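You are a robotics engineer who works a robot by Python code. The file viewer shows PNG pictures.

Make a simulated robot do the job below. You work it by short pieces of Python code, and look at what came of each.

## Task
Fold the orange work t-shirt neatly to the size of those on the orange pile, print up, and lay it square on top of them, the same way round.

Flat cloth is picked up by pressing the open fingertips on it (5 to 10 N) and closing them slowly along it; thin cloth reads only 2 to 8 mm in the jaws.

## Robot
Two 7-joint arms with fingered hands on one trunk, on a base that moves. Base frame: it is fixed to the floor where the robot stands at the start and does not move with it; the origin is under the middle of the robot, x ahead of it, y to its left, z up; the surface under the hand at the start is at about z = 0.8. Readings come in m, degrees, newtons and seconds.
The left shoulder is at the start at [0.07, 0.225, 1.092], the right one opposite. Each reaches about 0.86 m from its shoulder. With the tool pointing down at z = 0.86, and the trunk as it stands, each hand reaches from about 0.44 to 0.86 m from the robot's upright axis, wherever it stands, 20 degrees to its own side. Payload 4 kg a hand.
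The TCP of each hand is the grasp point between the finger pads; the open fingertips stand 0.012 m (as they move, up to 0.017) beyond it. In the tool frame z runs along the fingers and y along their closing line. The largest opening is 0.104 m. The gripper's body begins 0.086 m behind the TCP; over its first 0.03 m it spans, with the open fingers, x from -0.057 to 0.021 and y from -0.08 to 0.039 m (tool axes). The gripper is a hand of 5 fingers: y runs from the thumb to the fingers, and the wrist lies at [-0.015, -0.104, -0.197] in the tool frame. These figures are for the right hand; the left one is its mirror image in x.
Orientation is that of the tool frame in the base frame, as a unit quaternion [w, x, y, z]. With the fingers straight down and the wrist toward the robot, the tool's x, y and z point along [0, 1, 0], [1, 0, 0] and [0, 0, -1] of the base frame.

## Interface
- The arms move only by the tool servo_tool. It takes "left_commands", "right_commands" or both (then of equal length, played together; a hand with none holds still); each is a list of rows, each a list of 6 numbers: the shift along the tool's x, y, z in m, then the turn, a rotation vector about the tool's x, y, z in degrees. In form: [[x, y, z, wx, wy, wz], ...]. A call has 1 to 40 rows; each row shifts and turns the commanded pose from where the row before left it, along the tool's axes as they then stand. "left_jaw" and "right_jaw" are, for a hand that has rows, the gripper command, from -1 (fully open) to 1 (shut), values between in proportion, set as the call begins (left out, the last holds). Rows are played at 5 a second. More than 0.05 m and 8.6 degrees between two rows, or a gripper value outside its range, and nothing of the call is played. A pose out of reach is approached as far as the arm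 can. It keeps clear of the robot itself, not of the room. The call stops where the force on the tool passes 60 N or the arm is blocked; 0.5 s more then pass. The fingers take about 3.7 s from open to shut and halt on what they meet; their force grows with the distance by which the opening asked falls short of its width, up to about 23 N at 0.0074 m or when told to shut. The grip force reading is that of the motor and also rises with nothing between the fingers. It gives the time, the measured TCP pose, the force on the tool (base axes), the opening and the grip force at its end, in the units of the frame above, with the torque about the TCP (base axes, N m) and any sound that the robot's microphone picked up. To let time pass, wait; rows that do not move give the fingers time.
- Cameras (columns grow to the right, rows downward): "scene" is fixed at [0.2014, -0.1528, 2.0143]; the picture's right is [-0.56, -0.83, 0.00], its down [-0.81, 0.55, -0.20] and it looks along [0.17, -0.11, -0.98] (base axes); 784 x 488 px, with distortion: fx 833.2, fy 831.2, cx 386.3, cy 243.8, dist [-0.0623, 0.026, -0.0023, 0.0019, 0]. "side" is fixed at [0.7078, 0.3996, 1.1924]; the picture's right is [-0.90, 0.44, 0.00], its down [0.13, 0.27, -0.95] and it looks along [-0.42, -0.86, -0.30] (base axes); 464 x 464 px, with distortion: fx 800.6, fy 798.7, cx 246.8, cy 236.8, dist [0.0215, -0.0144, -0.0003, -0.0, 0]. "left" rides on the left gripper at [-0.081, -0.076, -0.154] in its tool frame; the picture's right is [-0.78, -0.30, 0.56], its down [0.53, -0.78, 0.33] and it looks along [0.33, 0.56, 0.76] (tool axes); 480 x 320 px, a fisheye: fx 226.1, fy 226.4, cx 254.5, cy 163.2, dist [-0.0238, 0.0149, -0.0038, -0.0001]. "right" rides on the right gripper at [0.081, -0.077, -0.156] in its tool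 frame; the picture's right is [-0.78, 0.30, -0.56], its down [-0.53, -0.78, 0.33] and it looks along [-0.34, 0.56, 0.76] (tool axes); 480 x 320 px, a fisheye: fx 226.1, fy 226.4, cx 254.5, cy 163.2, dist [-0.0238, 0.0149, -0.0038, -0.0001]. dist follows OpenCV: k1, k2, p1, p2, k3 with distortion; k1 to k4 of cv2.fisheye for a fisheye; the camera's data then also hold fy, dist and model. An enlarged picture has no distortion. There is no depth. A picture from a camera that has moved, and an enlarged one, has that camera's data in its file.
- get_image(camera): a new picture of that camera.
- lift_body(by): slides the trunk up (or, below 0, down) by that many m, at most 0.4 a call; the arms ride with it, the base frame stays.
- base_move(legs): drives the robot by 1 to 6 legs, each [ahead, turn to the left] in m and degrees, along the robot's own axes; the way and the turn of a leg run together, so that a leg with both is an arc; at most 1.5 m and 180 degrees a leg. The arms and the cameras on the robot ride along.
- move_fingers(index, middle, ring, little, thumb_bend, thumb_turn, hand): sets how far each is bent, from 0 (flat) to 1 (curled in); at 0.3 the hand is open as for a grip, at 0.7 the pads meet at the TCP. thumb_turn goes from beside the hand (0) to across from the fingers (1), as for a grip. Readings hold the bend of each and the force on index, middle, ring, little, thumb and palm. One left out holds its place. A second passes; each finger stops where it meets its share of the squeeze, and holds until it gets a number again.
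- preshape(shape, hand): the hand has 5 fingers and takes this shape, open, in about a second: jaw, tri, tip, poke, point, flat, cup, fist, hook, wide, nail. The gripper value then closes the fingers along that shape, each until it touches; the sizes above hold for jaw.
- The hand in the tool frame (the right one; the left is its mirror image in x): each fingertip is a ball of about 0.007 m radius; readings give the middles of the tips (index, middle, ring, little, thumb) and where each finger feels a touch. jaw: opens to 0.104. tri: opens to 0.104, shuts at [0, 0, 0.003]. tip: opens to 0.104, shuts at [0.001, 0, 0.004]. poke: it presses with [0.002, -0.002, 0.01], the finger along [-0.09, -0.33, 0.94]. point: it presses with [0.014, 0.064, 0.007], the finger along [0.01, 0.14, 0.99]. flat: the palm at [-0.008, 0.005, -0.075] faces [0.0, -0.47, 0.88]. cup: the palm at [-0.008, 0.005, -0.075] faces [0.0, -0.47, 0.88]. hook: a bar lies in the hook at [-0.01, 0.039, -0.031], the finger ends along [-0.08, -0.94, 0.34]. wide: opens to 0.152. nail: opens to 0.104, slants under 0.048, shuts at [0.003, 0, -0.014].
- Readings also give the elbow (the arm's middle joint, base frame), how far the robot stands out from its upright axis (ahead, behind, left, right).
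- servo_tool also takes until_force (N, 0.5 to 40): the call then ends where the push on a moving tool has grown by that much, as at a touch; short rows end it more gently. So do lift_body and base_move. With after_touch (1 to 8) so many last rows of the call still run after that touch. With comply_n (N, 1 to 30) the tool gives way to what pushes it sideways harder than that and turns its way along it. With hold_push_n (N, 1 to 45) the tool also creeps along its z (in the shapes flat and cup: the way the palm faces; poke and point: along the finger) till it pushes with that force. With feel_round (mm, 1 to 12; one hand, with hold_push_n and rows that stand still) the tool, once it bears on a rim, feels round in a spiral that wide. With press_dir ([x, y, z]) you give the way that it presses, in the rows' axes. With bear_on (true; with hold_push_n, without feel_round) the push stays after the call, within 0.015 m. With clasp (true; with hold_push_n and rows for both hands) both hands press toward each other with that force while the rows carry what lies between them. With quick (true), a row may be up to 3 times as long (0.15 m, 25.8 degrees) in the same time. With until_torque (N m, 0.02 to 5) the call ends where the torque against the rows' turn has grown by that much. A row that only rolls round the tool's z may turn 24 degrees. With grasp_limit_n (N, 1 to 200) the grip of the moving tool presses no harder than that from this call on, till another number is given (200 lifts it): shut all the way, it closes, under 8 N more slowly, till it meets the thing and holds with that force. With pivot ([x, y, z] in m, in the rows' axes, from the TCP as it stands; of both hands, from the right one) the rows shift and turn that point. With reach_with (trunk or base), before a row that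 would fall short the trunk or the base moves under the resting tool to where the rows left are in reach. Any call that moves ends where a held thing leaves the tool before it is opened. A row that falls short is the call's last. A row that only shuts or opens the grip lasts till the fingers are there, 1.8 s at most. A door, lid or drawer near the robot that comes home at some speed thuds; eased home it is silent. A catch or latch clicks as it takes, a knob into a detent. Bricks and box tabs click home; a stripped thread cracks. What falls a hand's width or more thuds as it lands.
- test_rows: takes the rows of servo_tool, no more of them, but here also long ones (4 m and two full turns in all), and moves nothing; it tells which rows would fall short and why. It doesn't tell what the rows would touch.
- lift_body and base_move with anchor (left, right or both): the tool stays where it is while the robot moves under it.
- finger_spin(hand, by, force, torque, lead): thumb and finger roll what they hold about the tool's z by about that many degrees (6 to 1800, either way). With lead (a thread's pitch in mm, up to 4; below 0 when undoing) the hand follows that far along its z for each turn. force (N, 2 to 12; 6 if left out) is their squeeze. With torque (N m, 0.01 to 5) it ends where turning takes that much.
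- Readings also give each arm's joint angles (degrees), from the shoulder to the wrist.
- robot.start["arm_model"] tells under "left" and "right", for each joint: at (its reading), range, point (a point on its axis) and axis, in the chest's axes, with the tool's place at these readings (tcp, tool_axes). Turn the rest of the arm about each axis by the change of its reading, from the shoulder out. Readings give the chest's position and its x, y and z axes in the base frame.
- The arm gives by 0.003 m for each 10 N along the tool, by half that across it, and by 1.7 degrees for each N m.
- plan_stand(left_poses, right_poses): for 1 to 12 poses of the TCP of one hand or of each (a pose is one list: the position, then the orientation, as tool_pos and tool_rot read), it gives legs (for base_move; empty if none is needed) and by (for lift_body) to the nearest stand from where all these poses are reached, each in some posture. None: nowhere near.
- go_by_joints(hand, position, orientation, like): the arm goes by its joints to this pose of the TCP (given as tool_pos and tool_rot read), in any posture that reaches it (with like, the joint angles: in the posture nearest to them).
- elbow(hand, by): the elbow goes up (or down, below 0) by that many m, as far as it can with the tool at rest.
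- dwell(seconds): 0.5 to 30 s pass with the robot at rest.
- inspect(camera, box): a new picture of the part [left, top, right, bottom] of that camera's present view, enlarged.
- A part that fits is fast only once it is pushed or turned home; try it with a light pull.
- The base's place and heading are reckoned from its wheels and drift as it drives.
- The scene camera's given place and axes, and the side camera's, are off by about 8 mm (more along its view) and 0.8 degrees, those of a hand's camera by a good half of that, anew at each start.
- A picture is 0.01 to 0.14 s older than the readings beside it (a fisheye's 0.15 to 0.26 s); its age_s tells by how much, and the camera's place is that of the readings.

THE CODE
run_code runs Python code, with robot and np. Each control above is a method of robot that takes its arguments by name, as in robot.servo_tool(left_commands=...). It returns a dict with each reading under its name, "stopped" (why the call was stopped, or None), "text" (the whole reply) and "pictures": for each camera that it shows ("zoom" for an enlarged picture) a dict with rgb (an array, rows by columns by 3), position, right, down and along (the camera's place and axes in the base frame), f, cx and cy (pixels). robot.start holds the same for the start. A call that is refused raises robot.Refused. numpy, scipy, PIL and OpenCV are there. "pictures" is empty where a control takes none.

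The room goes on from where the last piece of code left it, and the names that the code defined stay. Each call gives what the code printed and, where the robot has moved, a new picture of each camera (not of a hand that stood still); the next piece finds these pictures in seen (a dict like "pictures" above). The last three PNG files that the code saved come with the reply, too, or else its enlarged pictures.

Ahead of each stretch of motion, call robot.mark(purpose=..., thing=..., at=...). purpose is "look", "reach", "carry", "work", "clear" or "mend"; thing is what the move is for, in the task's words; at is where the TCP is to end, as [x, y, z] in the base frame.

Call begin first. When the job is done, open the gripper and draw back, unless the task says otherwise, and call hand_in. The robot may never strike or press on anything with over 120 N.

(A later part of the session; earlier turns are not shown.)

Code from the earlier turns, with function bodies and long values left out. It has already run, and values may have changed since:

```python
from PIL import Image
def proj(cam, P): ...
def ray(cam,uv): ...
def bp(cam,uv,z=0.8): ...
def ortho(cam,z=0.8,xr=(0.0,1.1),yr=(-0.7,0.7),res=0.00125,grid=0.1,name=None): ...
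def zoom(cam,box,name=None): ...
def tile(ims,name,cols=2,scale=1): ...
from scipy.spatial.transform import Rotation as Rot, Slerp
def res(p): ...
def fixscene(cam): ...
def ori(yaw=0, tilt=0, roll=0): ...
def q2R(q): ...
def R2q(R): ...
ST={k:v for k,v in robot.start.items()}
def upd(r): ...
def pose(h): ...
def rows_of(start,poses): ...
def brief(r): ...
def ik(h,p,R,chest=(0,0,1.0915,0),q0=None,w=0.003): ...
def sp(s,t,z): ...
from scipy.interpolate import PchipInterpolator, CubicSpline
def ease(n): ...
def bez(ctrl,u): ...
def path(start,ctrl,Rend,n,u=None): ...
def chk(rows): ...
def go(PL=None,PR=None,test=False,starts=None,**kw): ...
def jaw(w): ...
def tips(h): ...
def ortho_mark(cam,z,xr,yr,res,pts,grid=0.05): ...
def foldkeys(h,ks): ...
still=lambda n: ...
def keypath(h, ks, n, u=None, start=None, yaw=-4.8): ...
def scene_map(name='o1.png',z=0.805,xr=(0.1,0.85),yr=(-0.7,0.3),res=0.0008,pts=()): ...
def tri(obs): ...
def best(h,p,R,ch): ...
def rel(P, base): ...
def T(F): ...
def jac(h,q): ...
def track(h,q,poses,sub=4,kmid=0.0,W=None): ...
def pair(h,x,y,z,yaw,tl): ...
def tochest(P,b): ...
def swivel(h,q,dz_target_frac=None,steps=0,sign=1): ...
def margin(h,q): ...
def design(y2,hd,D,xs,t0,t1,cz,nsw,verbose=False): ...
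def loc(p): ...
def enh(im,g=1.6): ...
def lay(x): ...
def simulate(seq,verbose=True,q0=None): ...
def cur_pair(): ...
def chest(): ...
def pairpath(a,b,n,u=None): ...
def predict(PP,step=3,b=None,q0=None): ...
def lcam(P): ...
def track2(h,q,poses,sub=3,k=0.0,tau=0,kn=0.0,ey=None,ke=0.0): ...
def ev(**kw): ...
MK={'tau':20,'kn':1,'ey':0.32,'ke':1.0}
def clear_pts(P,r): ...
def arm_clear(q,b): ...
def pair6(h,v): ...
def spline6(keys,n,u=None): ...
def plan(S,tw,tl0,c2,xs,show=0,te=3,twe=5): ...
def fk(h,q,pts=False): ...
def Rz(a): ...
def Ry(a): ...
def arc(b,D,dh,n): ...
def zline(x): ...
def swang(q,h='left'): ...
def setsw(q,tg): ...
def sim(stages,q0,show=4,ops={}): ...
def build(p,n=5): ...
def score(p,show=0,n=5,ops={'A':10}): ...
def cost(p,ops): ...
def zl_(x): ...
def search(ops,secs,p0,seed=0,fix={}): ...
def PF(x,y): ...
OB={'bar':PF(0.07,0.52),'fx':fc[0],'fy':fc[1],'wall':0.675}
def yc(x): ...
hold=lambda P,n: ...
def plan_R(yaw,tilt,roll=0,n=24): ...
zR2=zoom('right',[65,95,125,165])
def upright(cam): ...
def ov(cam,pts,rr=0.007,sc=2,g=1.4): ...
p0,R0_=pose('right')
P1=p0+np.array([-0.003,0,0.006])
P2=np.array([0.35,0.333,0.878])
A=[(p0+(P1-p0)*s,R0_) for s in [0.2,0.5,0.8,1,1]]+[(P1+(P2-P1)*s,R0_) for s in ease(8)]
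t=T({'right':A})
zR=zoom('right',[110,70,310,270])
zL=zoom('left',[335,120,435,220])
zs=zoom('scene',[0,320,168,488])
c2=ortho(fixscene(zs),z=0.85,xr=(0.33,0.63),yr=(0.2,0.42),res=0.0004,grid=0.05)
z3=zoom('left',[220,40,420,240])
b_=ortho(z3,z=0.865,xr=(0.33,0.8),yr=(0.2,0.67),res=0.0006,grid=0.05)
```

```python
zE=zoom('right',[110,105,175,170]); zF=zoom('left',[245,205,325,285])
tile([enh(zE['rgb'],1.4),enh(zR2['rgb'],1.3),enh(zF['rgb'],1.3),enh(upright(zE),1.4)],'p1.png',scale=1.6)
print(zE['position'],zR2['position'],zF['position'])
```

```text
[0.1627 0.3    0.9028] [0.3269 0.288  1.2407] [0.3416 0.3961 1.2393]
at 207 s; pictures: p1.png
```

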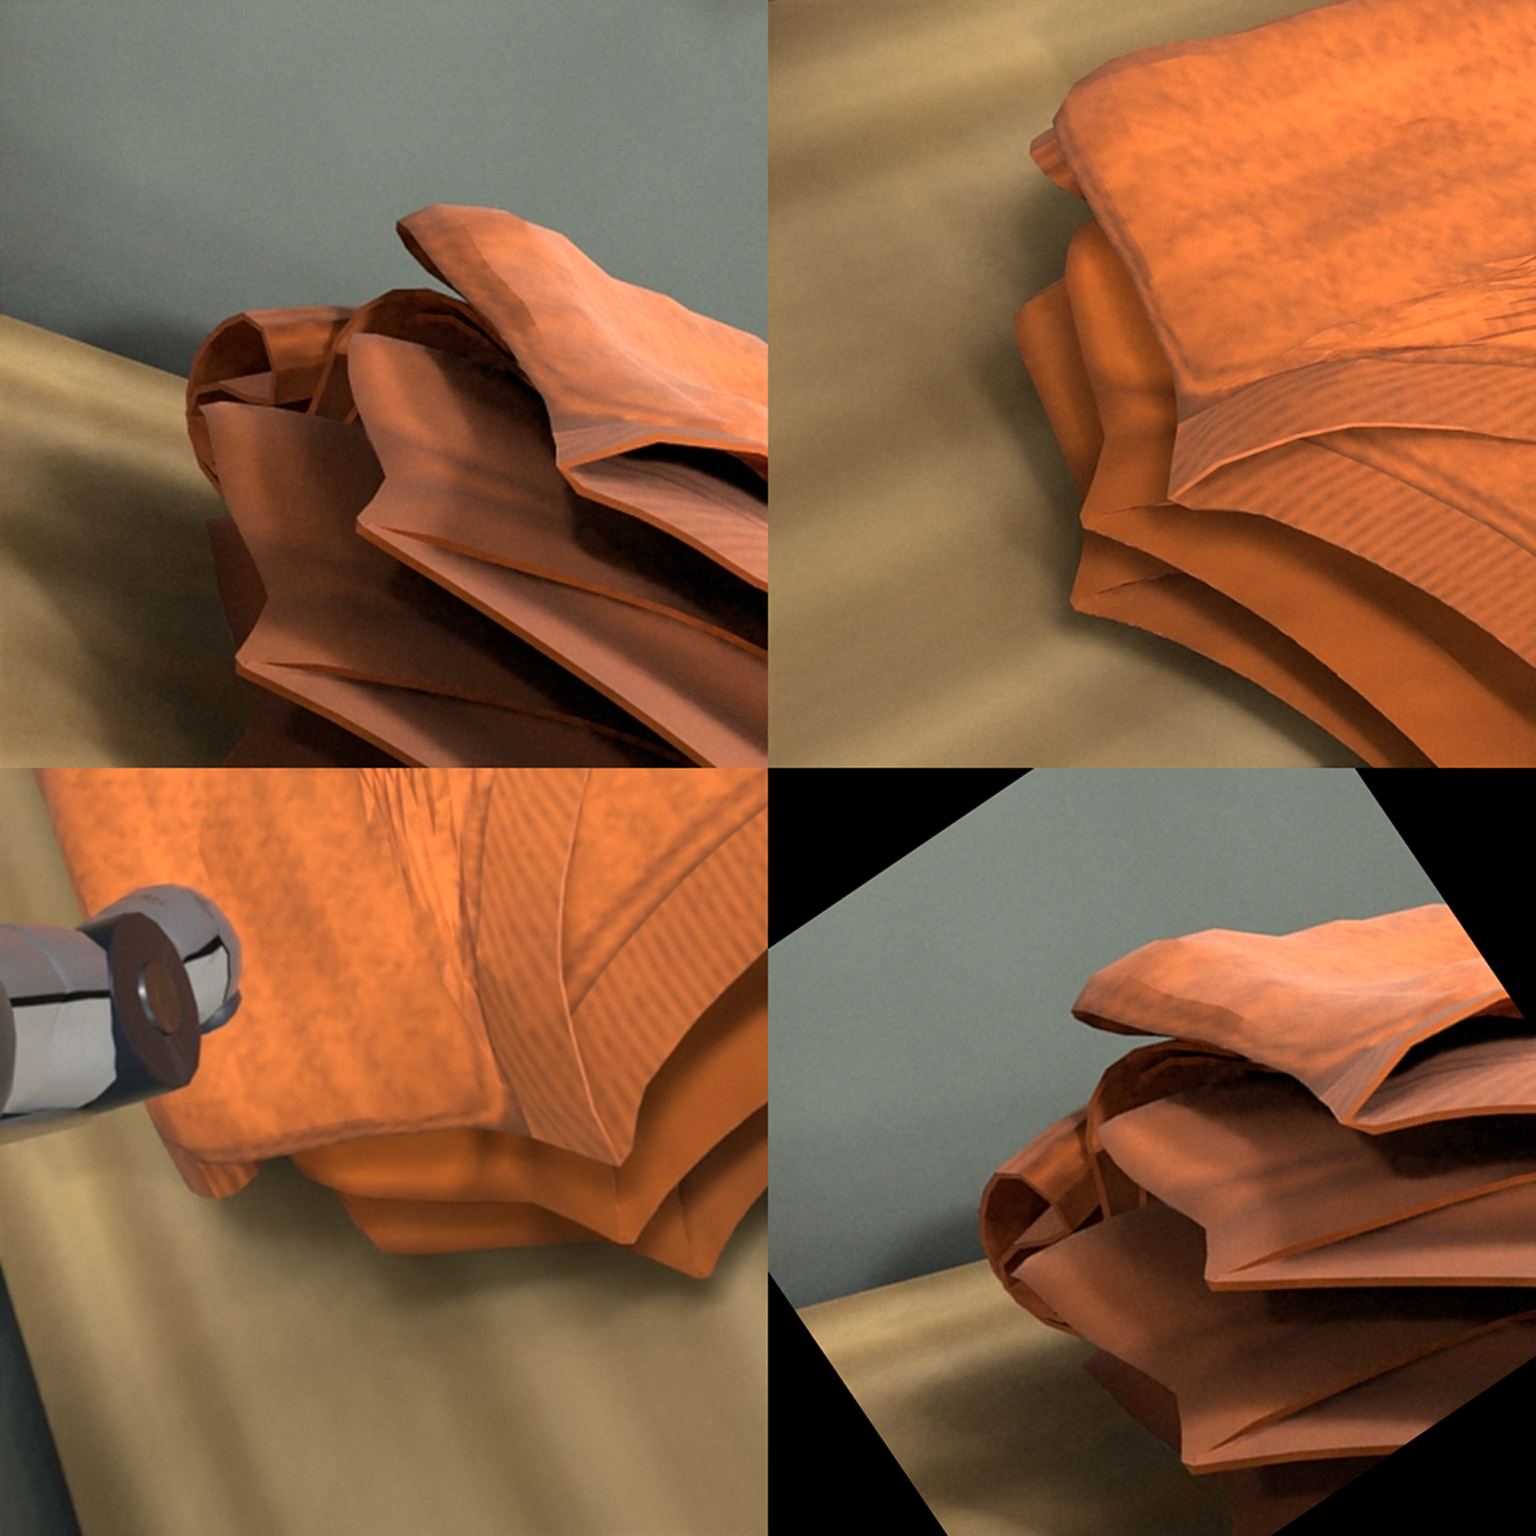

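```python
s=1.6
def P2(a,b): return tri([(zE,(a[0]/s,a[1]/s)),(zR2,((b[0]-768)/s,b[1]/s))])
print('flap tip',P2((245,314),(1030,151)))
print('flap inner edge',P2((272,372),(1052,183)))
print('pile top corner',P2((352,335),(1072,245)))
print('pile 2nd corner',P2((203,405),(1015,318)))
print('pile top tip',P2((357,522),(1082,520)))
print('pile 2nd tip',P2((237,665),(1072,603)))
print('top half corner',P2((398,225),(1055,118)))
print('shirt tip',P2((558,466),(1169,498)))
def onx(cam,uv,x):
    d=ray(cam,[uv])[0]; return (cam['position']+d*(x-cam['position'][0])/d[0]).round(4)
for nm,uv in [('leftmost',(187,400)),('bottom',(218,490)),('arch top',(420,291)),('arch side',(350,322)),('l1 down',(312,410))]:
    print(nm,onx(zE,(uv[0]/s,uv[1]/s),0.42),onx(zE,(uv[0]/s,uv[1]/s),0.435))
print(bp(zF,[[215/s,(1197-768)/s],[180/s,(1175-768)/s]],0.835))
```

```text
flap tip (array([0.4242, 0.5856, 0.8389]), [0.0004, 0.0004])
flap inner edge (array([0.4249, 0.5775, 0.8342]), [0.0027, 0.0027])
pile top corner (array([0.4133, 0.553 , 0.8495]), [0.0001, 0.0001])
pile 2nd corner (array([0.3973, 0.553 , 0.8305]), [0.0005, 0.0005])
pile top tip (array([0.3762, 0.4979, 0.8378]), [0.0008, 0.0008])
pile 2nd tip (array([0.3653, 0.4912, 0.8172]), [0.0013, 0.0013])
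top half corner (array([0.4262, 0.5713, 0.8664]), [0.0001, 0.0001])
shirt tip (array([0.388 , 0.485 , 0.8577]), [0.0003, 0.0003])
leftmost [0.42   0.58   0.8224] [0.435  0.5964 0.8177]
bottom [0.42  0.564 0.814] [0.435  0.5794 0.8089]
arch top [0.42   0.5534 0.8606] [0.435  0.5681 0.8581]
arch side [0.42   0.5615 0.8495] [0.435  0.5767 0.8464]
l1 down [0.42   0.5576 0.8341] [0.435  0.5726 0.8301]
[[0.42866333 0.59093739 0.835     ]
 [0.43685486 0.59781342 0.835     ]]
at 207 s; pictures: none, as the robot has not moved
```

```python
def frame(z,y):
    z=np.array(z,float); z/=np.linalg.norm(z); y=np.array(y,float); y-=z*(y@z); y/=np.linalg.norm(y); return np.stack([np.cross(y,z),y,z],1)
b1=chest(); qL=np.array(ST['left_joint angles']); p0,R0_=pose('left')
def hand_pts(p,R):
    # rough hull of the left hand (tri, 0.03 open), tool frame
    H=np.array([[x,y,z] for x in (-0.024,0.058) for y,z in ((0.045,-0.045),(0.04,-0.1),(-0.068,-0.07),(-0.08,-0.12))]+[[-0.081,-0.076,-0.154]])
    return H@R.T+p
GL=np.array([0.425,0.585,0.839]); preL=np.array([0.39,0.586,0.85])
for zz,yy in [((0.5,-0.2,-0.843),(0.25,0.965,-0.08)),((0.5,-0.15,-0.85),(0.35,0.93,0)),((0.55,-0.1,-0.83),(0.45,0.88,0.1))]:
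    RL=frame(zz,yy)
    A=path((p0,R0_),[[0.385,0.56,1.0],preL+[-0.003,0,0.06],preL],RL,22)
    Bq=[(preL+(GL-preL)*s,RL) for s in (0.33,0.66,1)]
    C=[(np.array(p),RL) for p in [(0.418,0.58,0.855),(0.41,0.56,0.864),(0.405,0.53,0.865),(0.402,0.497,0.865)]]
    O=track2('left',qL,[tochest(P,b1) for P in A+Bq+C],**MK)
    cl_=np.array([arm_clear(o[0],b1)[0] for o in O])
    print(cl_.min(0),cl_.argmin(0),min(margin('left',o[0]) for o in O),O[24][0].round(0),arm_clear(O[24][0],b1)[1:],'hand ymax',max(hand_pts(*P)[:,1].max() for P in A+Bq+C).round(3))
    print(T({'left':A+Bq+C}).split('\n')[0][:250])
```

```text
[0.022 0.006 0.044] [ 8 10 18] (np.float64(12.187249074637009), 6) [ 29.  14.  14.  73.   4. -60.  51.] (array([0.04282312, 0.34389733, 0.94912616]), array([0.28778702, 0.52625355, 1.00565158])) hand ymax 0.666
every row is in reach
[0.021 0.005 0.044] [ 9 10 18] (np.float64(12.200565545543611), 6) [ 27.  13.  15.  74.   5. -55.  45.] (array([0.03341068, 0.33876817, 0.94212089]), array([0.27918309, 0.52081824, 0.99606446])) hand ymax 0.665
every row is in reach
[0.018 0.001 0.044] [ 9 12 18] (np.float64(12.221236998946665), 6) [ 24.  12.  16.  76.   9. -46.  35.] (array([0.01963593, 0.3295611 , 0.93219666]), array([0.26263233, 0.51762404, 0.97737675])) hand ymax 0.664
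every row is in reach
at 207 s; pictures: scene, side
```

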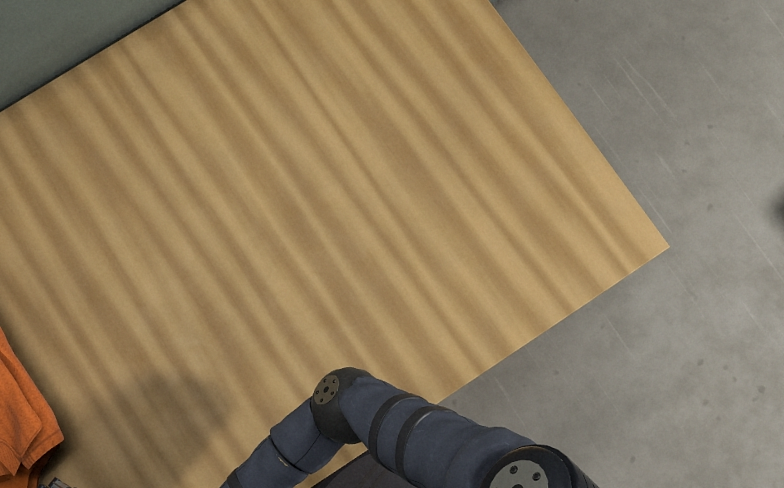

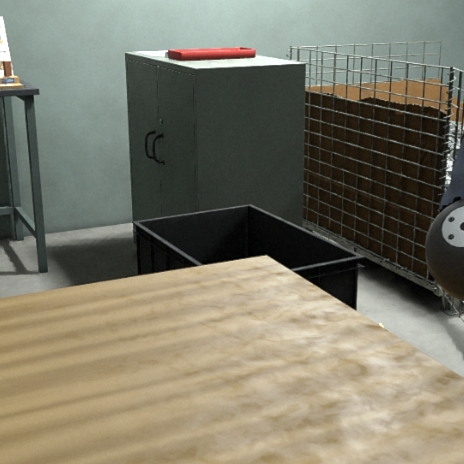

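```python
z4=zoom('left',[250,240,400,320]); z5=zoom('right',[0,180,120,320])
tile([enh(ortho_mark(z4,0.8,(0.1,0.45),(0.4,0.75),0.0006,[(OB['fx'],OB['fy'])]),1.3),enh(z4['rgb'],1.3)],'p1.png')
def pathL(RL,preL,n=24):
    keys=np.array([p0,[0.412,0.475,1.02],[0.40,0.515,0.945],[0.394,0.568,0.885],preL])
    d=np.r_[0,np.cumsum(np.linalg.norm(np.diff(keys,axis=0),axis=1))]; u=ease(n)
    Pp=PchipInterpolator(d/d[-1],keys)(u)
    w=np.clip(np.arange(1,n+1)/(0.72*n),0,1); w=0.5*w+0.5*(0.5-0.5*np.cos(np.pi*w))
    Rs=Slerp([0,1],Rot.from_matrix([R0_,RL]))(w).as_matrix()
    return list(zip(Pp,Rs))
preL=np.array([0.393,0.586,0.85])
for zz,yy in [((0.5,-0.12,-0.85),(0.2,0.98,0)),((0.45,-0.12,-0.88),(0.2,0.98,0)),((0.45,-0.05,-0.89),(0.15,0.98,0))]:
    RL=frame(zz,yy); A=pathL(RL,preL)
    Bq=[(preL+(GL-preL)*s,RL) for s in (0.33,0.66,1)]
    C=[(np.array(p),RL) for p in [(0.418,0.58,0.855),(0.41,0.56,0.864),(0.405,0.53,0.865),(0.402,0.497,0.865)]]
    O=track2('left',qL,[tochest(P,b1) for P in A+Bq+C],**MK)
    cl_=np.array([arm_clear(o[0],b1)[0] for o in O])
    print(cl_.min(0),cl_.argmin(0),min(margin('left',o[0]) for o in O),O[26][0].round(0),arm_clear(O[26][0],b1)[1:],'hand ymax',max(hand_pts(*P)[:,1].max() for P in A+Bq+C).round(3))
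    print(T({'left':A+Bq+C}).split('\n')[0][:250], chk(rows_of(pose('left'),A)))
```

```text
[0.045 0.047 0.044] [ 3 23 22] (np.float64(12.469848158941247), 6) [ 27.  15.  10.  74.  -1. -59.  59.] (array([0.03316276, 0.34596507, 0.94541368]), array([0.29127838, 0.50929246, 1.00159893])) hand ymax 0.647
every row is in reach (np.float64(0.0178), np.float64(6.2))
[0.045 0.052 0.044] [ 3 22 22] (np.float64(12.418317211022412), 6) [ 29.  15.   8.  73.  -2. -62.  58.] (array([0.0406546 , 0.34967644, 0.95091996]), array([0.30060518, 0.50942709, 1.00890044])) hand ymax 0.647
every row is in reach (np.float64(0.0178), np.float64(6.2))
[0.045 0.066 0.044] [ 3 22 22] (np.float64(12.475538084696993), 6) [ 29.  15.   5.  74.  -8. -62.  65.] (array([0.03976388, 0.34756442, 0.94939896]), array([0.30791336, 0.49356724, 1.00627972])) hand ymax 0.641
every row is in reach (np.float64(0.0178), np.float64(6.4))
at 207 s; pictures: scene, side, p1.png
```

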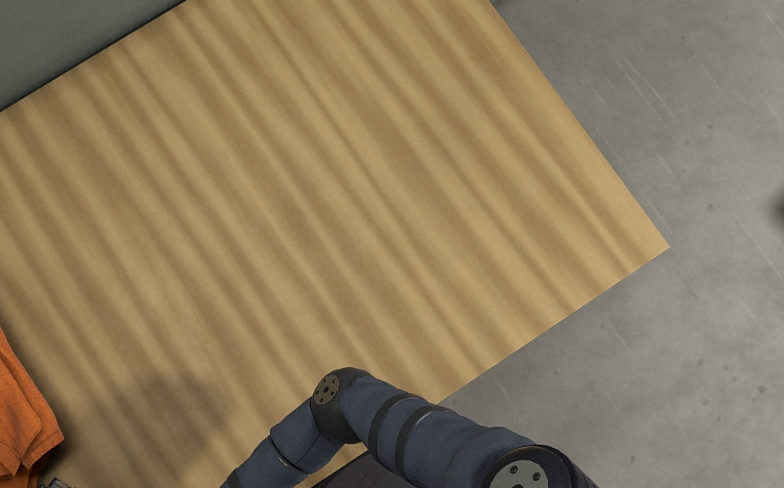

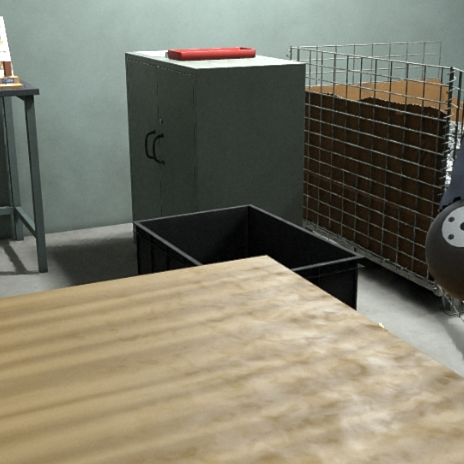

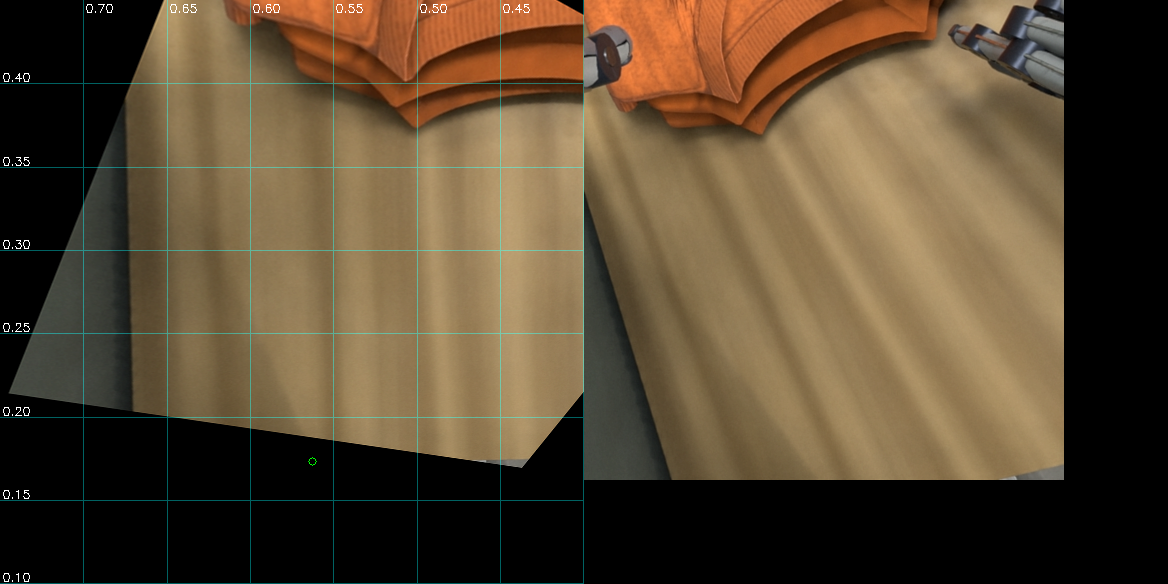

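```python
RL=frame((0.5,-0.12,-0.85),(0.2,0.98,0))
robot.mark(purpose='mend',thing="orange work t-shirt's other hem corner",at=[float(x) for x in preL])
r=upd(robot.preshape(shape='tri',hand='left')); print(ST['left_fingertips'])
p0,R0_=pose('left'); A=pathL(RL,preL)
t=T({'left':A}); print(t[:60])
if 'every row' in t:
    r=go(A,None,left_jaw=jaw(0.028))
    print(ST['left_fingertips']); print(tips('left').round(4)); print(arm_clear(ST['left_joint angles'],chest()))
```

```text
[[-0.0093, 0.0593, 0.0035], [0.0086, 0.0575, 0.0037], [0.0251, -0.0075, -0.0513], [0.0363, -0.0083, -0.0571], [0.0, -0.0593, 0.0019]]
every row is in reach
left fingertips at the last pose, as n
t 213.1 stopped None
left [0.3929, 0.5865, 0.8503] yaw,tilt,roll [ 77.7  -0.8 -31. ] F [-0.3, -0.6, 1.1] w 0.0284 gf 0.2 [0.0, 0.0, 0.0, 0.1, 0.0, 0.1] q [22.9, 14.5, 13.6, 82.5, 0.9, -62.6, 55.0] elb [0.012, 0.339, 0.935]
right [0.3506, 0.3337, 0.8778] yaw,tilt,roll [34.9 55.1 -0. ] F [2.6, -0.8, 3.4] w 0.018 gf 0.1 [0.0, 0.0, 0.1, 0.1, 0.0, 0.0] q [41.4, -4.8, -93.4, 74.7, -53.8, -69.7, 101.5] elb [0.236, -0.103, 0.974]
base [-0.093, -0.0211, 18.5] chest [-0.0902, -0.0238, 1.2203]
[[-0.0084, 0.0209, 0.0032], [0.0081, 0.0208, 0.0041], [0.0255, -0.0066, -0.0547], [0.0365, -0.0084, -0.0615], [0.0005, -0.0224, 0.0031]]
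[[0.406  0.6051 0.8516]
 [0.3926 0.6077 0.8423]
 [0.3427 0.5911 0.8841]
 [0.3297 0.5921 0.8843]
 [0.3893 0.5643 0.8477]]
(array([0.07 , 0.048, 0.044]), array([0.01211921, 0.33929462, 0.93458856]), array([0.259214  , 0.5105062 , 1.01260798]))
at 213 s; pictures: scene, left, side
```

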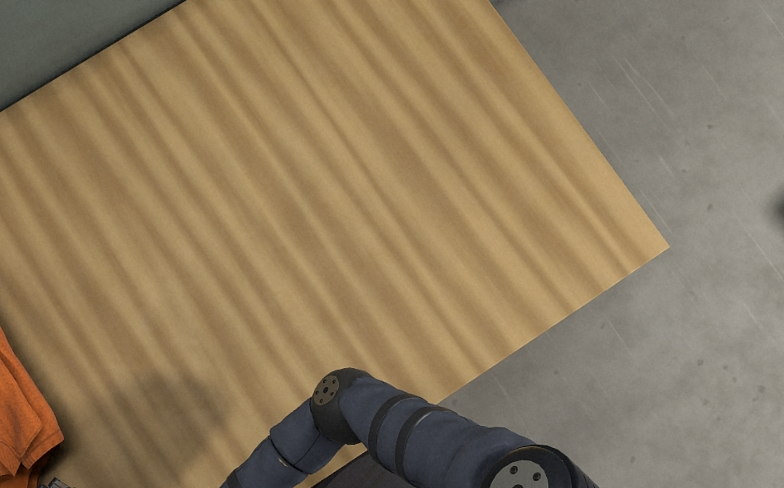

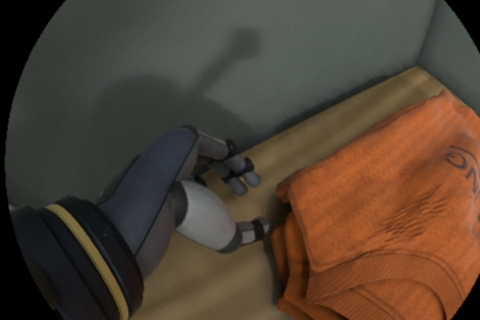

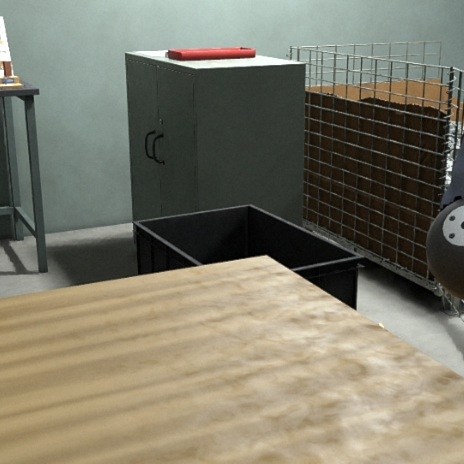

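```python
tp=tips('left')
zE2=zoom('right',[85,85,175,175]); zG=zoom('left',[195,140,305,250])
tile([ov(zE2,tp[[0,1,4]],sc=2,g=1.3),ov(zG,tp[[0,1,4]],sc=2,g=1.3)],'p1.png')
Image.fromarray(enh(ortho(zG,z=0.838,xr=(0.36,0.48),yr=(0.52,0.64),res=0.0002,grid=0.01),1.3)).save('p2.png')
print(zG['position'])
```

```text
[0.3676 0.5162 1.0252]
at 213 s; pictures: p1.png, p2.png
```

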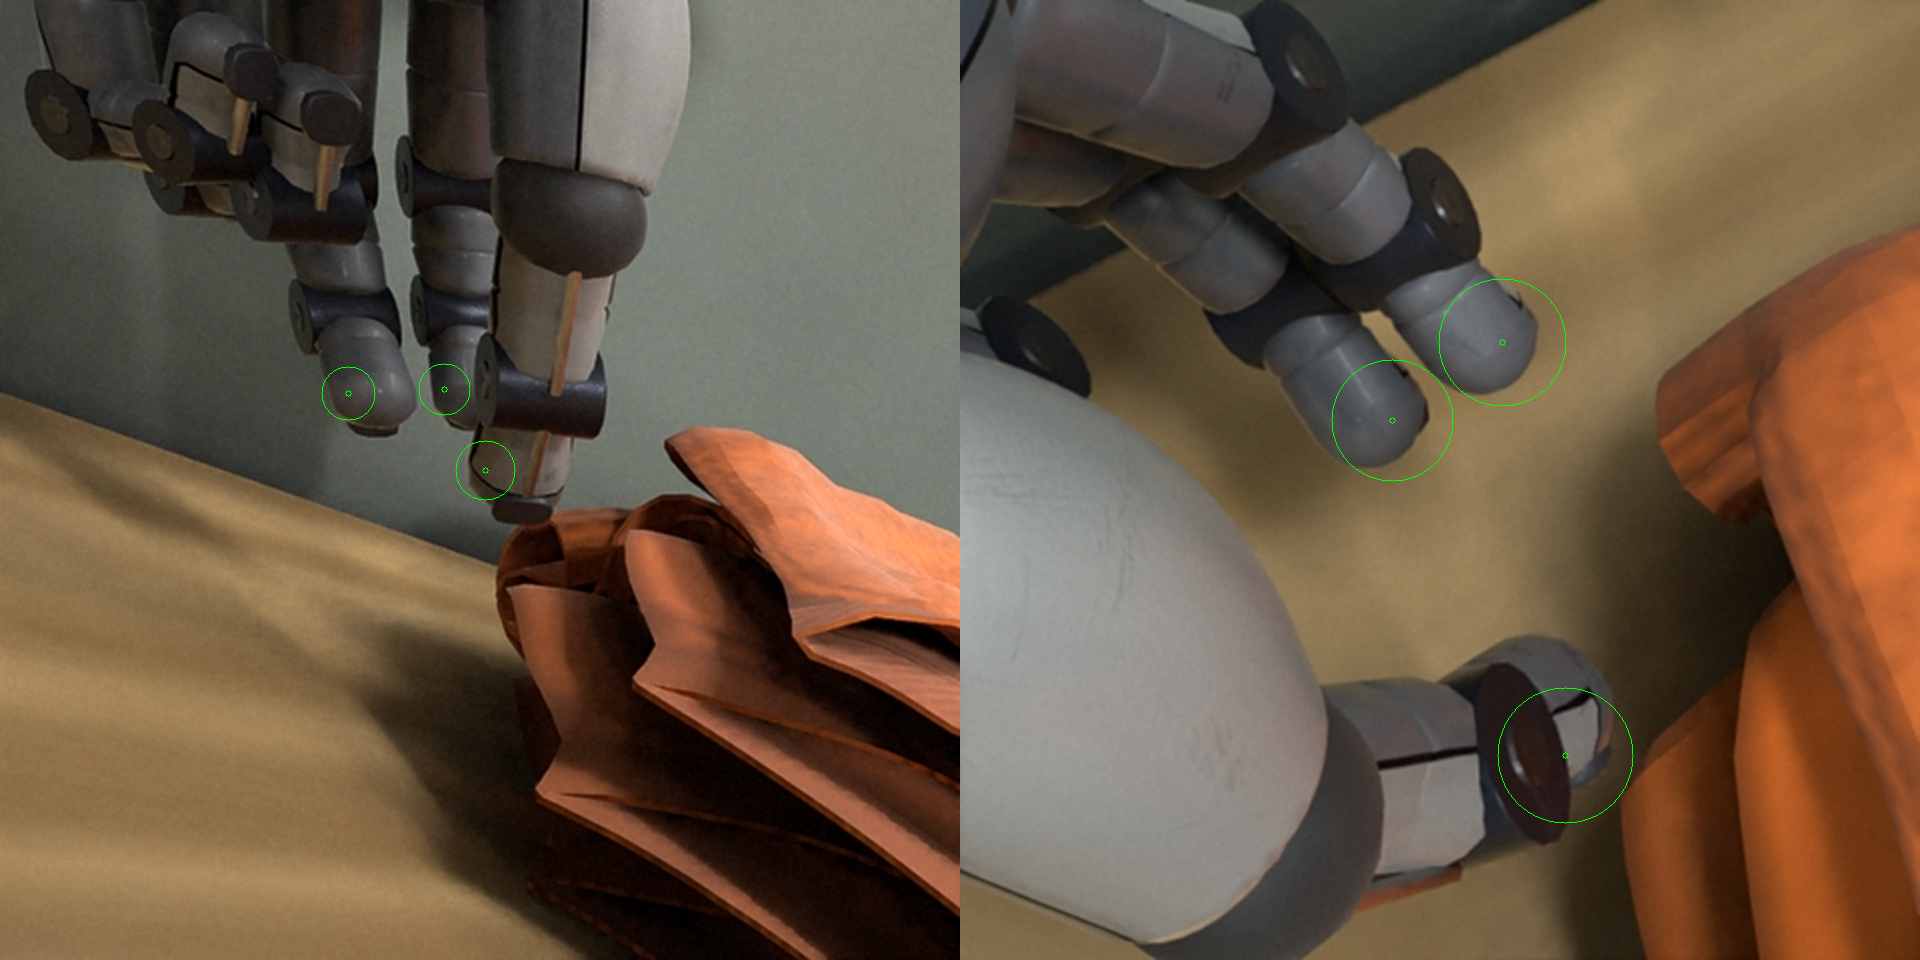

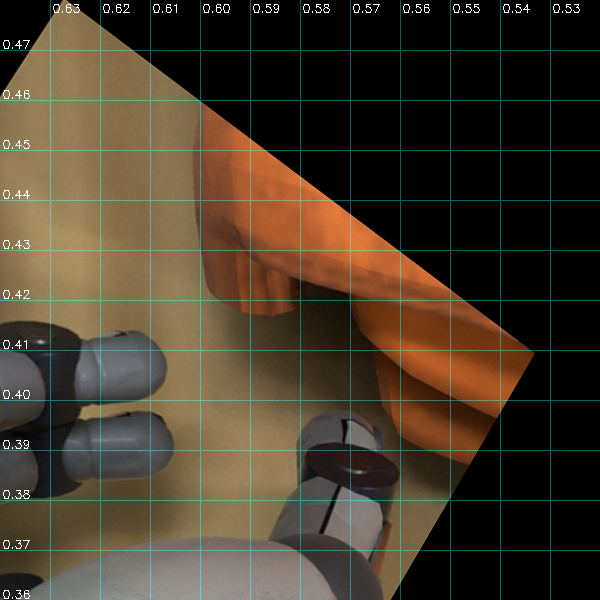

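```python
RL2=frame((0.55,-0.22,-0.805),(0.3,0.95,-0.05)); p0,R0_=pose('left')
keys=np.array([p0,[0.408,0.590,0.836],[0.420,0.591,0.831],[0.428,0.595,0.831]])
d=np.r_[0,np.cumsum(np.linalg.norm(np.diff(keys,axis=0),axis=1))]; u=ease(10)
A=list(zip(PchipInterpolator(d/d[-1],keys)(u),Slerp([0,1],Rot.from_matrix([R0_,RL2]))(np.clip(u*1.2,0,1)).as_matrix()))
O=track2('left',np.array(ST['left_joint angles']),[tochest(P,chest()) for P in A],**MK)
cl_=np.array([arm_clear(o[0],chest())[0] for o in O]).min(0); print(cl_,hand_pts(*A[-1])[:,1].max())
t=T({'left':A}); print(t[:200])
if 'every row' in t and cl_.min()>0.025:
    robot.mark(purpose='mend',thing="orange work t-shirt's other hem corner",at=[float(x) for x in keys[-1]])
    r=go(A,None); print(tips('left').round(4))
```

```text
[0.059 0.033 0.035] 0.667524271644209
every row is in reach
left fingertips at the last pose, as now bent (base frame): [[0.443, 0.613, 0.832], [0.43, 0.616, 0.821], [0.376, 0.606, 0.861], [0.363, 0.609, 0.86], [0.423, 0.574, 0.83]]
t 215.5 stopped None
left [0.4285, 0.5948, 0.8309] yaw,tilt,roll [ 72.5  -2.8 -36.6] F [-1.5, -0.6, 0.7] w 0.0288 gf 0.0 [0.1, 0.1, 0.0, 0.1, 0.0, 0.1] q [27.6, 16.2, 13.6, 69.5, 11.5, -52.5, 48.3] elb [0.03, 0.355, 0.95]
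right [0.3507, 0.3336, 0.8778] yaw,tilt,roll [34.9 55.1 -0. ] F [2.6, -0.5, 3.2] w 0.018 gf 0.0 [0.0, 0.0, 0.0, 0.1, 0.0, 0.0] q [41.4, -4.8, -93.4, 74.7, -53.8, -69.7, 101.5] elb [0.237, -0.103, 0.974]
base [-0.093, -0.0211, 18.5] chest [-0.0902, -0.0237, 1.2203]
[[0.4431 0.6122 0.8323]
 [0.4308 0.6154 0.8218]
 [0.3763 0.6059 0.8599]
 [0.3635 0.608  0.8588]
 [0.4231 0.5729 0.8292]]
at 216 s; pictures: scene, left, side
```

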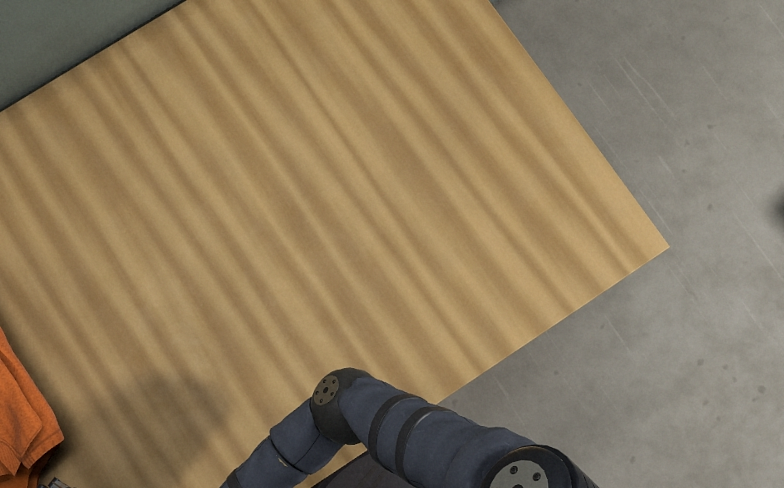

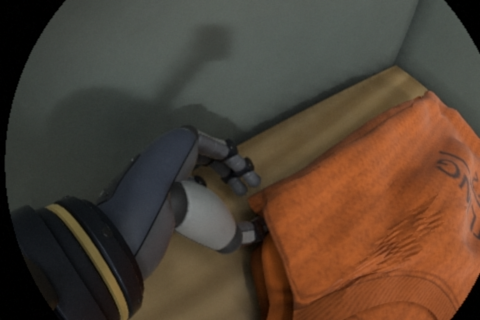

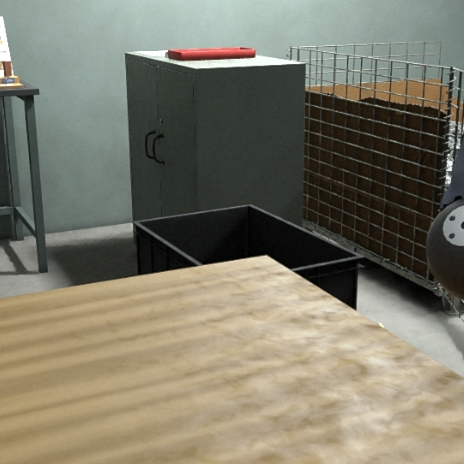

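```python
zE2=zoom('right',[95,95,165,165]); zG=zoom('left',[205,150,305,250])
tile([enh(upright(zE2),1.3),enh(zG['rgb'],1.3)],'p1.png',scale=1.9)
```

```text
at 216 s; pictures: p1.png
```

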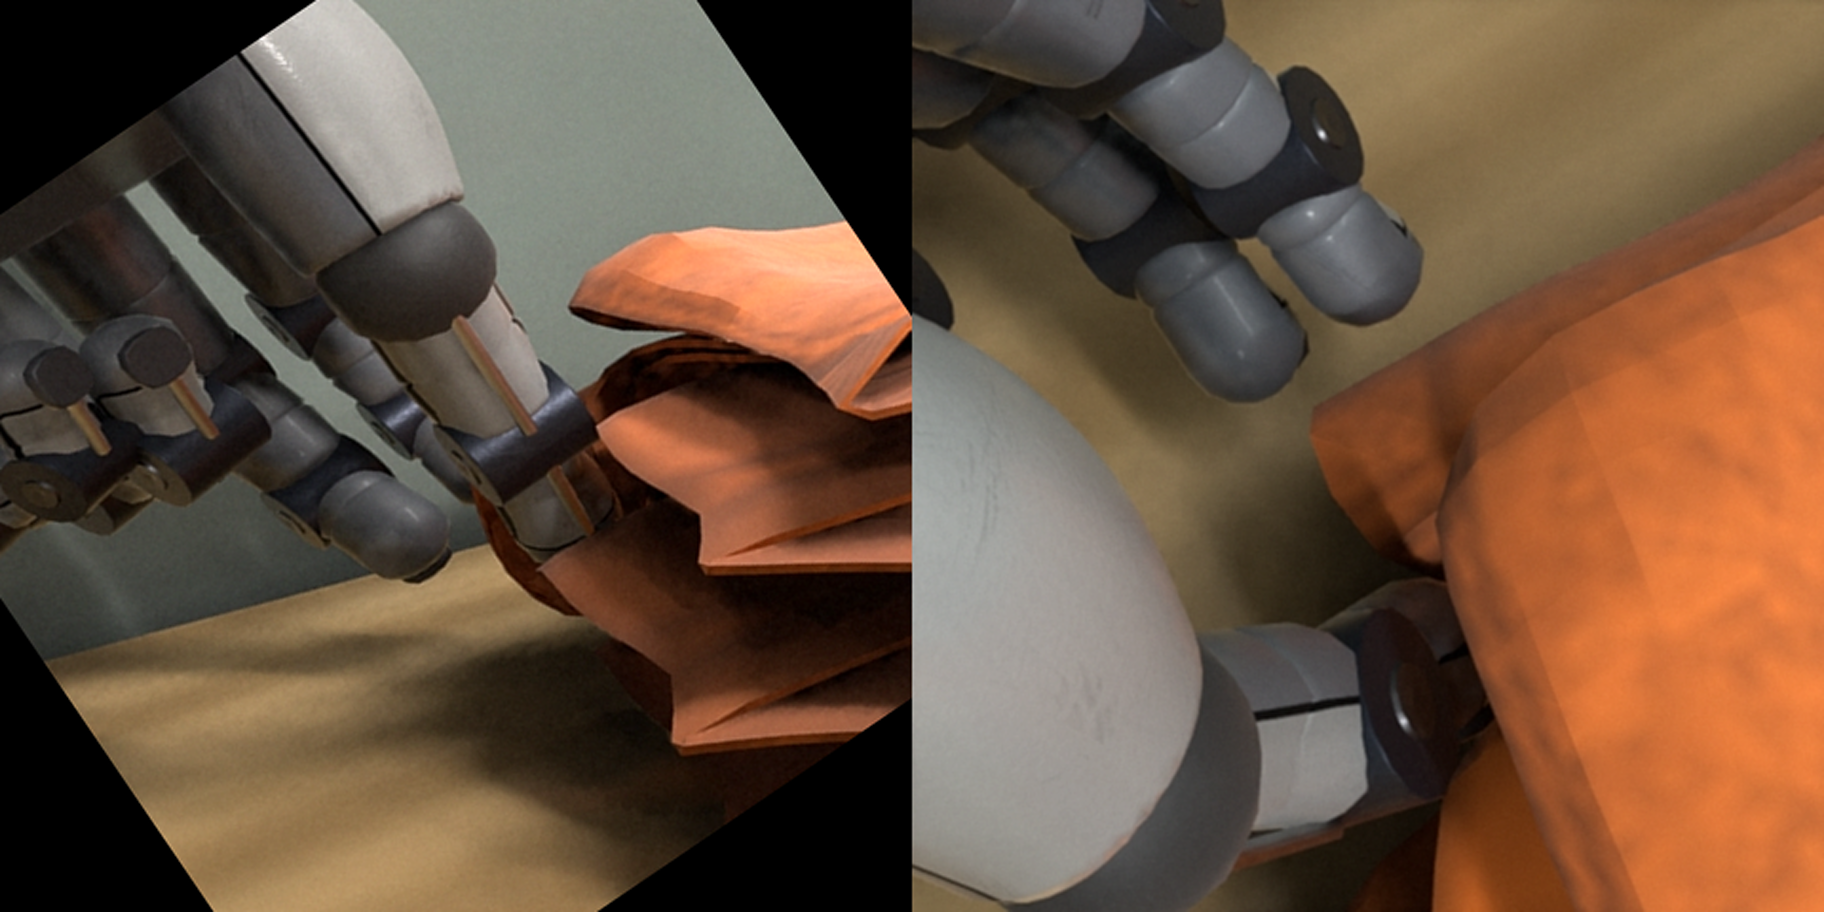

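```python
r=upd(robot.servo_tool(left_commands=still(7),left_jaw=1,grasp_limit_n=10)); brief(r); print(tips('left').round(4))
```

```text
t 219.0 stopped None
left [0.4283, 0.5951, 0.831] yaw,tilt,roll [ 72.5  -2.8 -36.6] F [-1.5, -0.5, 0.7] w 0.0 gf 10.1 [0.0, 0.0, 0.0, 0.1, 0.0, 0.1] q [27.6, 16.2, 13.6, 69.5, 11.5, -52.5, 48.3] elb [0.03, 0.355, 0.95]
right [0.3507, 0.3336, 0.8778] yaw,tilt,roll [34.9 55.1 -0. ] F [2.6, -0.6, 3.4] w 0.018 gf 0.1 [0.0, 0.0, 0.0, 0.0, 0.0, 0.0] q [41.4, -4.8, -93.4, 74.7, -53.8, -69.7, 101.5] elb [0.237, -0.103, 0.974]
base [-0.093, -0.0211, 18.5] chest [-0.0902, -0.0238, 1.2203]
[[0.4407 0.5925 0.8342]
 [0.4237 0.5947 0.8228]
 [0.3706 0.6095 0.8685]
 [0.3587 0.6126 0.8656]
 [0.4272 0.5871 0.827 ]]
at 219 s; pictures: scene, left, side
```

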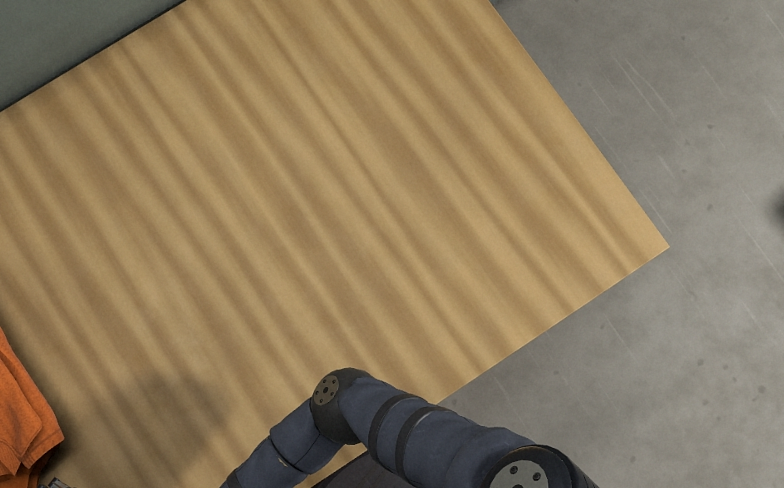

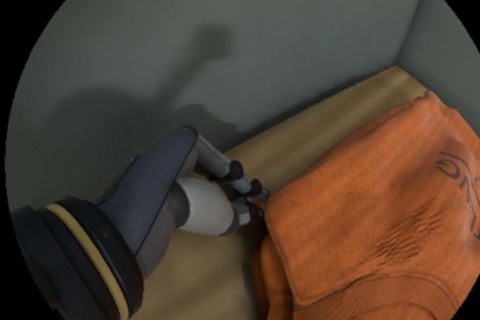

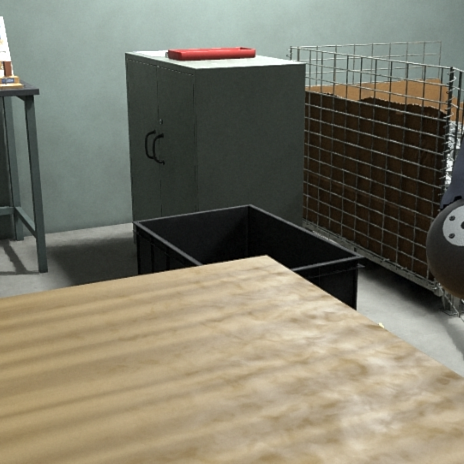

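```python
zE2=zoom('right',[95,95,165,165]); zG=zoom('left',[205,150,305,250])
tile([enh(upright(zE2),1.3),enh(zG['rgb'],1.3)],'p1.png',scale=1.9)
```

```text
at 219 s; pictures: p1.png
```

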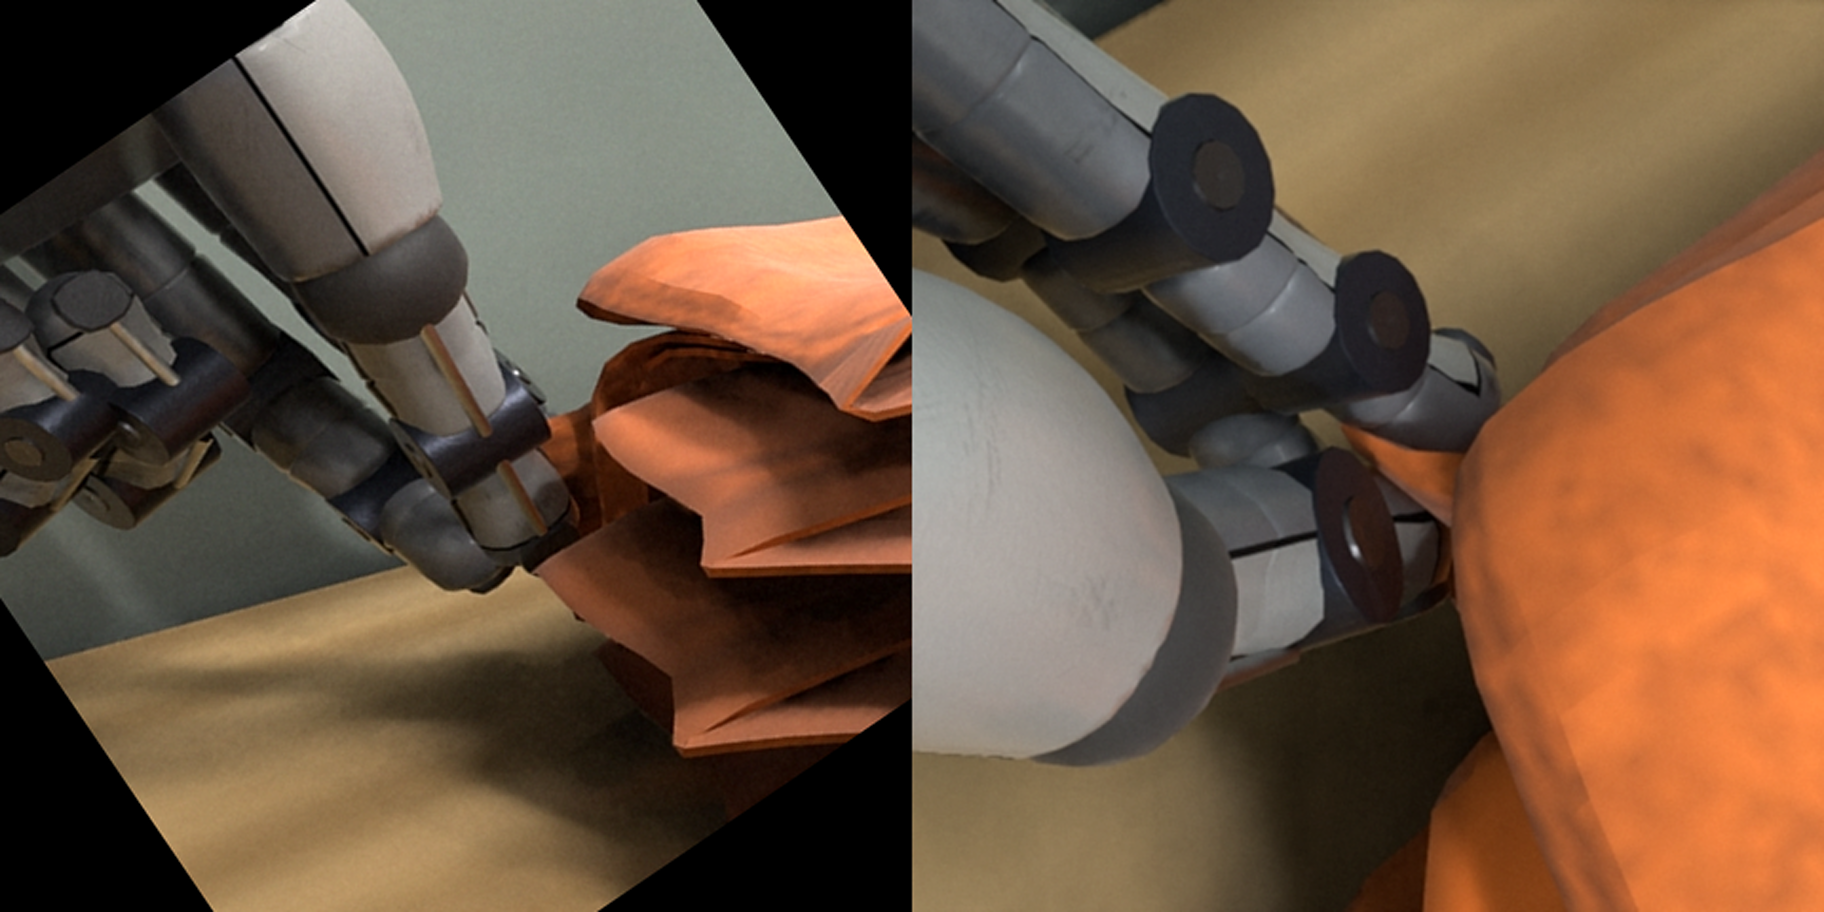

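```python
p0,R0_=pose('left')
keys=np.array([p0,[0.416,0.594,0.846],[0.407,0.582,0.861],[0.402,0.562,0.866],[0.400,0.54,0.866]])
d=np.r_[0,np.cumsum(np.linalg.norm(np.diff(keys,axis=0),axis=1))]; u=ease(14)
RL3=frame((0.55,-0.08,-0.83),(0.25,0.96,0.07))
A=list(zip(PchipInterpolator(d/d[-1],keys)(u),Slerp([0,1],Rot.from_matrix([R0_,RL3]))(np.clip(u,0,1)).as_matrix()))
O=track2('left',np.array(ST['left_joint angles']),[tochest(P,chest()) for P in A],**MK)
cl_=np.array([arm_clear(o[0],chest())[0] for o in O]).min(0); print(cl_)
t=T({'left':A}); print(t[:230])
if 'every row' in t and cl_.min()>0.024:
    robot.mark(purpose='mend',thing="orange work t-shirt's other hem corner",at=[float(x) for x in keys[-1]])
    r=go(A,None); print(tips('left').round(4))
```

```text
[0.06  0.033 0.035]
every row is in reach
left fingertips at the last pose, as now bent (base frame): [[0.412, 0.539, 0.869], [0.396, 0.541, 0.859], [0.343, 0.547, 0.906], [0.331, 0.549, 0.904], [0.4, 0.532, 0.862]]
t 222.1 stopped None
left [0.4005, 0.54, 0.8655] yaw,tilt,roll [ 75.4   3.8 -33.6] F [0.7, 1.9, 0.7] w 0.0 gf 9.4 [0.0, 0.1, 0.0, 0.1, 0.1, 0.1] q [17.7, 13.6, 8.1, 91.7, -1.9, -61.2, 60.5] elb [-0.01, 0.324, 0.921]
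right [0.3507, 0.3336, 0.8778] yaw,tilt,roll [35.  55.1 -0.2] F [2.7, -0.5, 3.1] w 0.018 gf 0.1 [0.0, 0.1, 0.0, 0.0, 0.0, 0.0] q [41.4, -4.8, -93.4, 74.7, -53.7, -69.7, 101.5] elb [0.237, -0.103, 0.974]
base [-0.093, -0.0211, 18.5] chest [-0.0902, -0.0238, 1.2201]
[[0.4131 0.5377 0.8682]
 [0.3957 0.5404 0.8574]
 [0.3438 0.5478 0.9056]
 [0.3309 0.5493 0.903 ]
 [0.3997 0.5325 0.8606]]
at 222 s; pictures: scene, left, side
```

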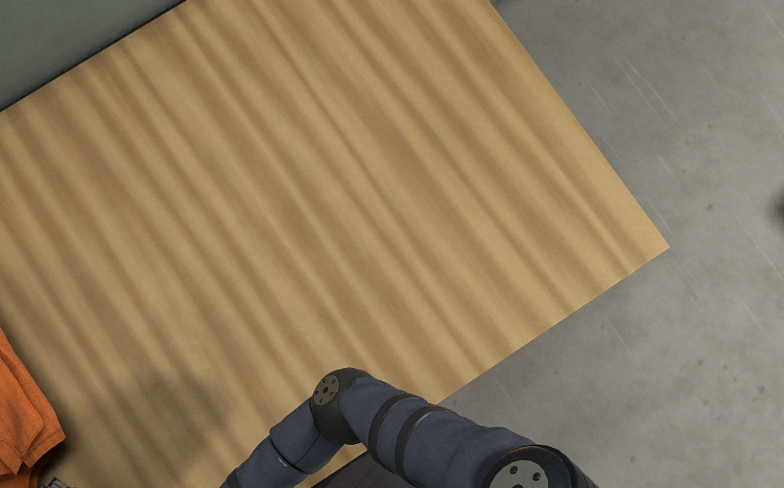

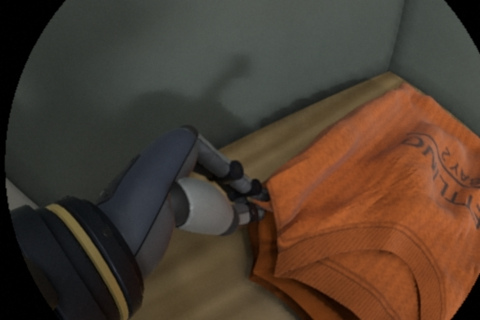

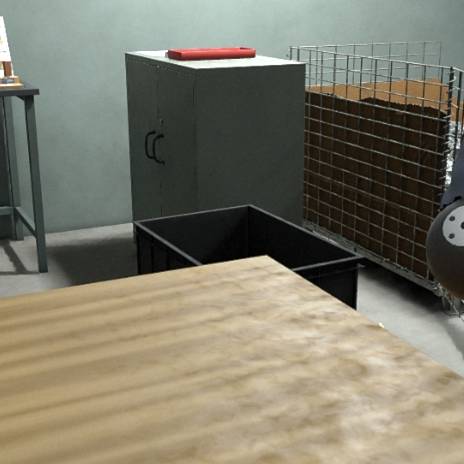

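```python
zE2=zoom('right',[100,90,190,180]); zG=zoom('left',[205,100,365,260])
tile([enh(upright(zE2),1.3),enh(zG['rgb'],1.3)],'p1.png',scale=1.9)
```

```text
at 222 s; pictures: p1.png
```

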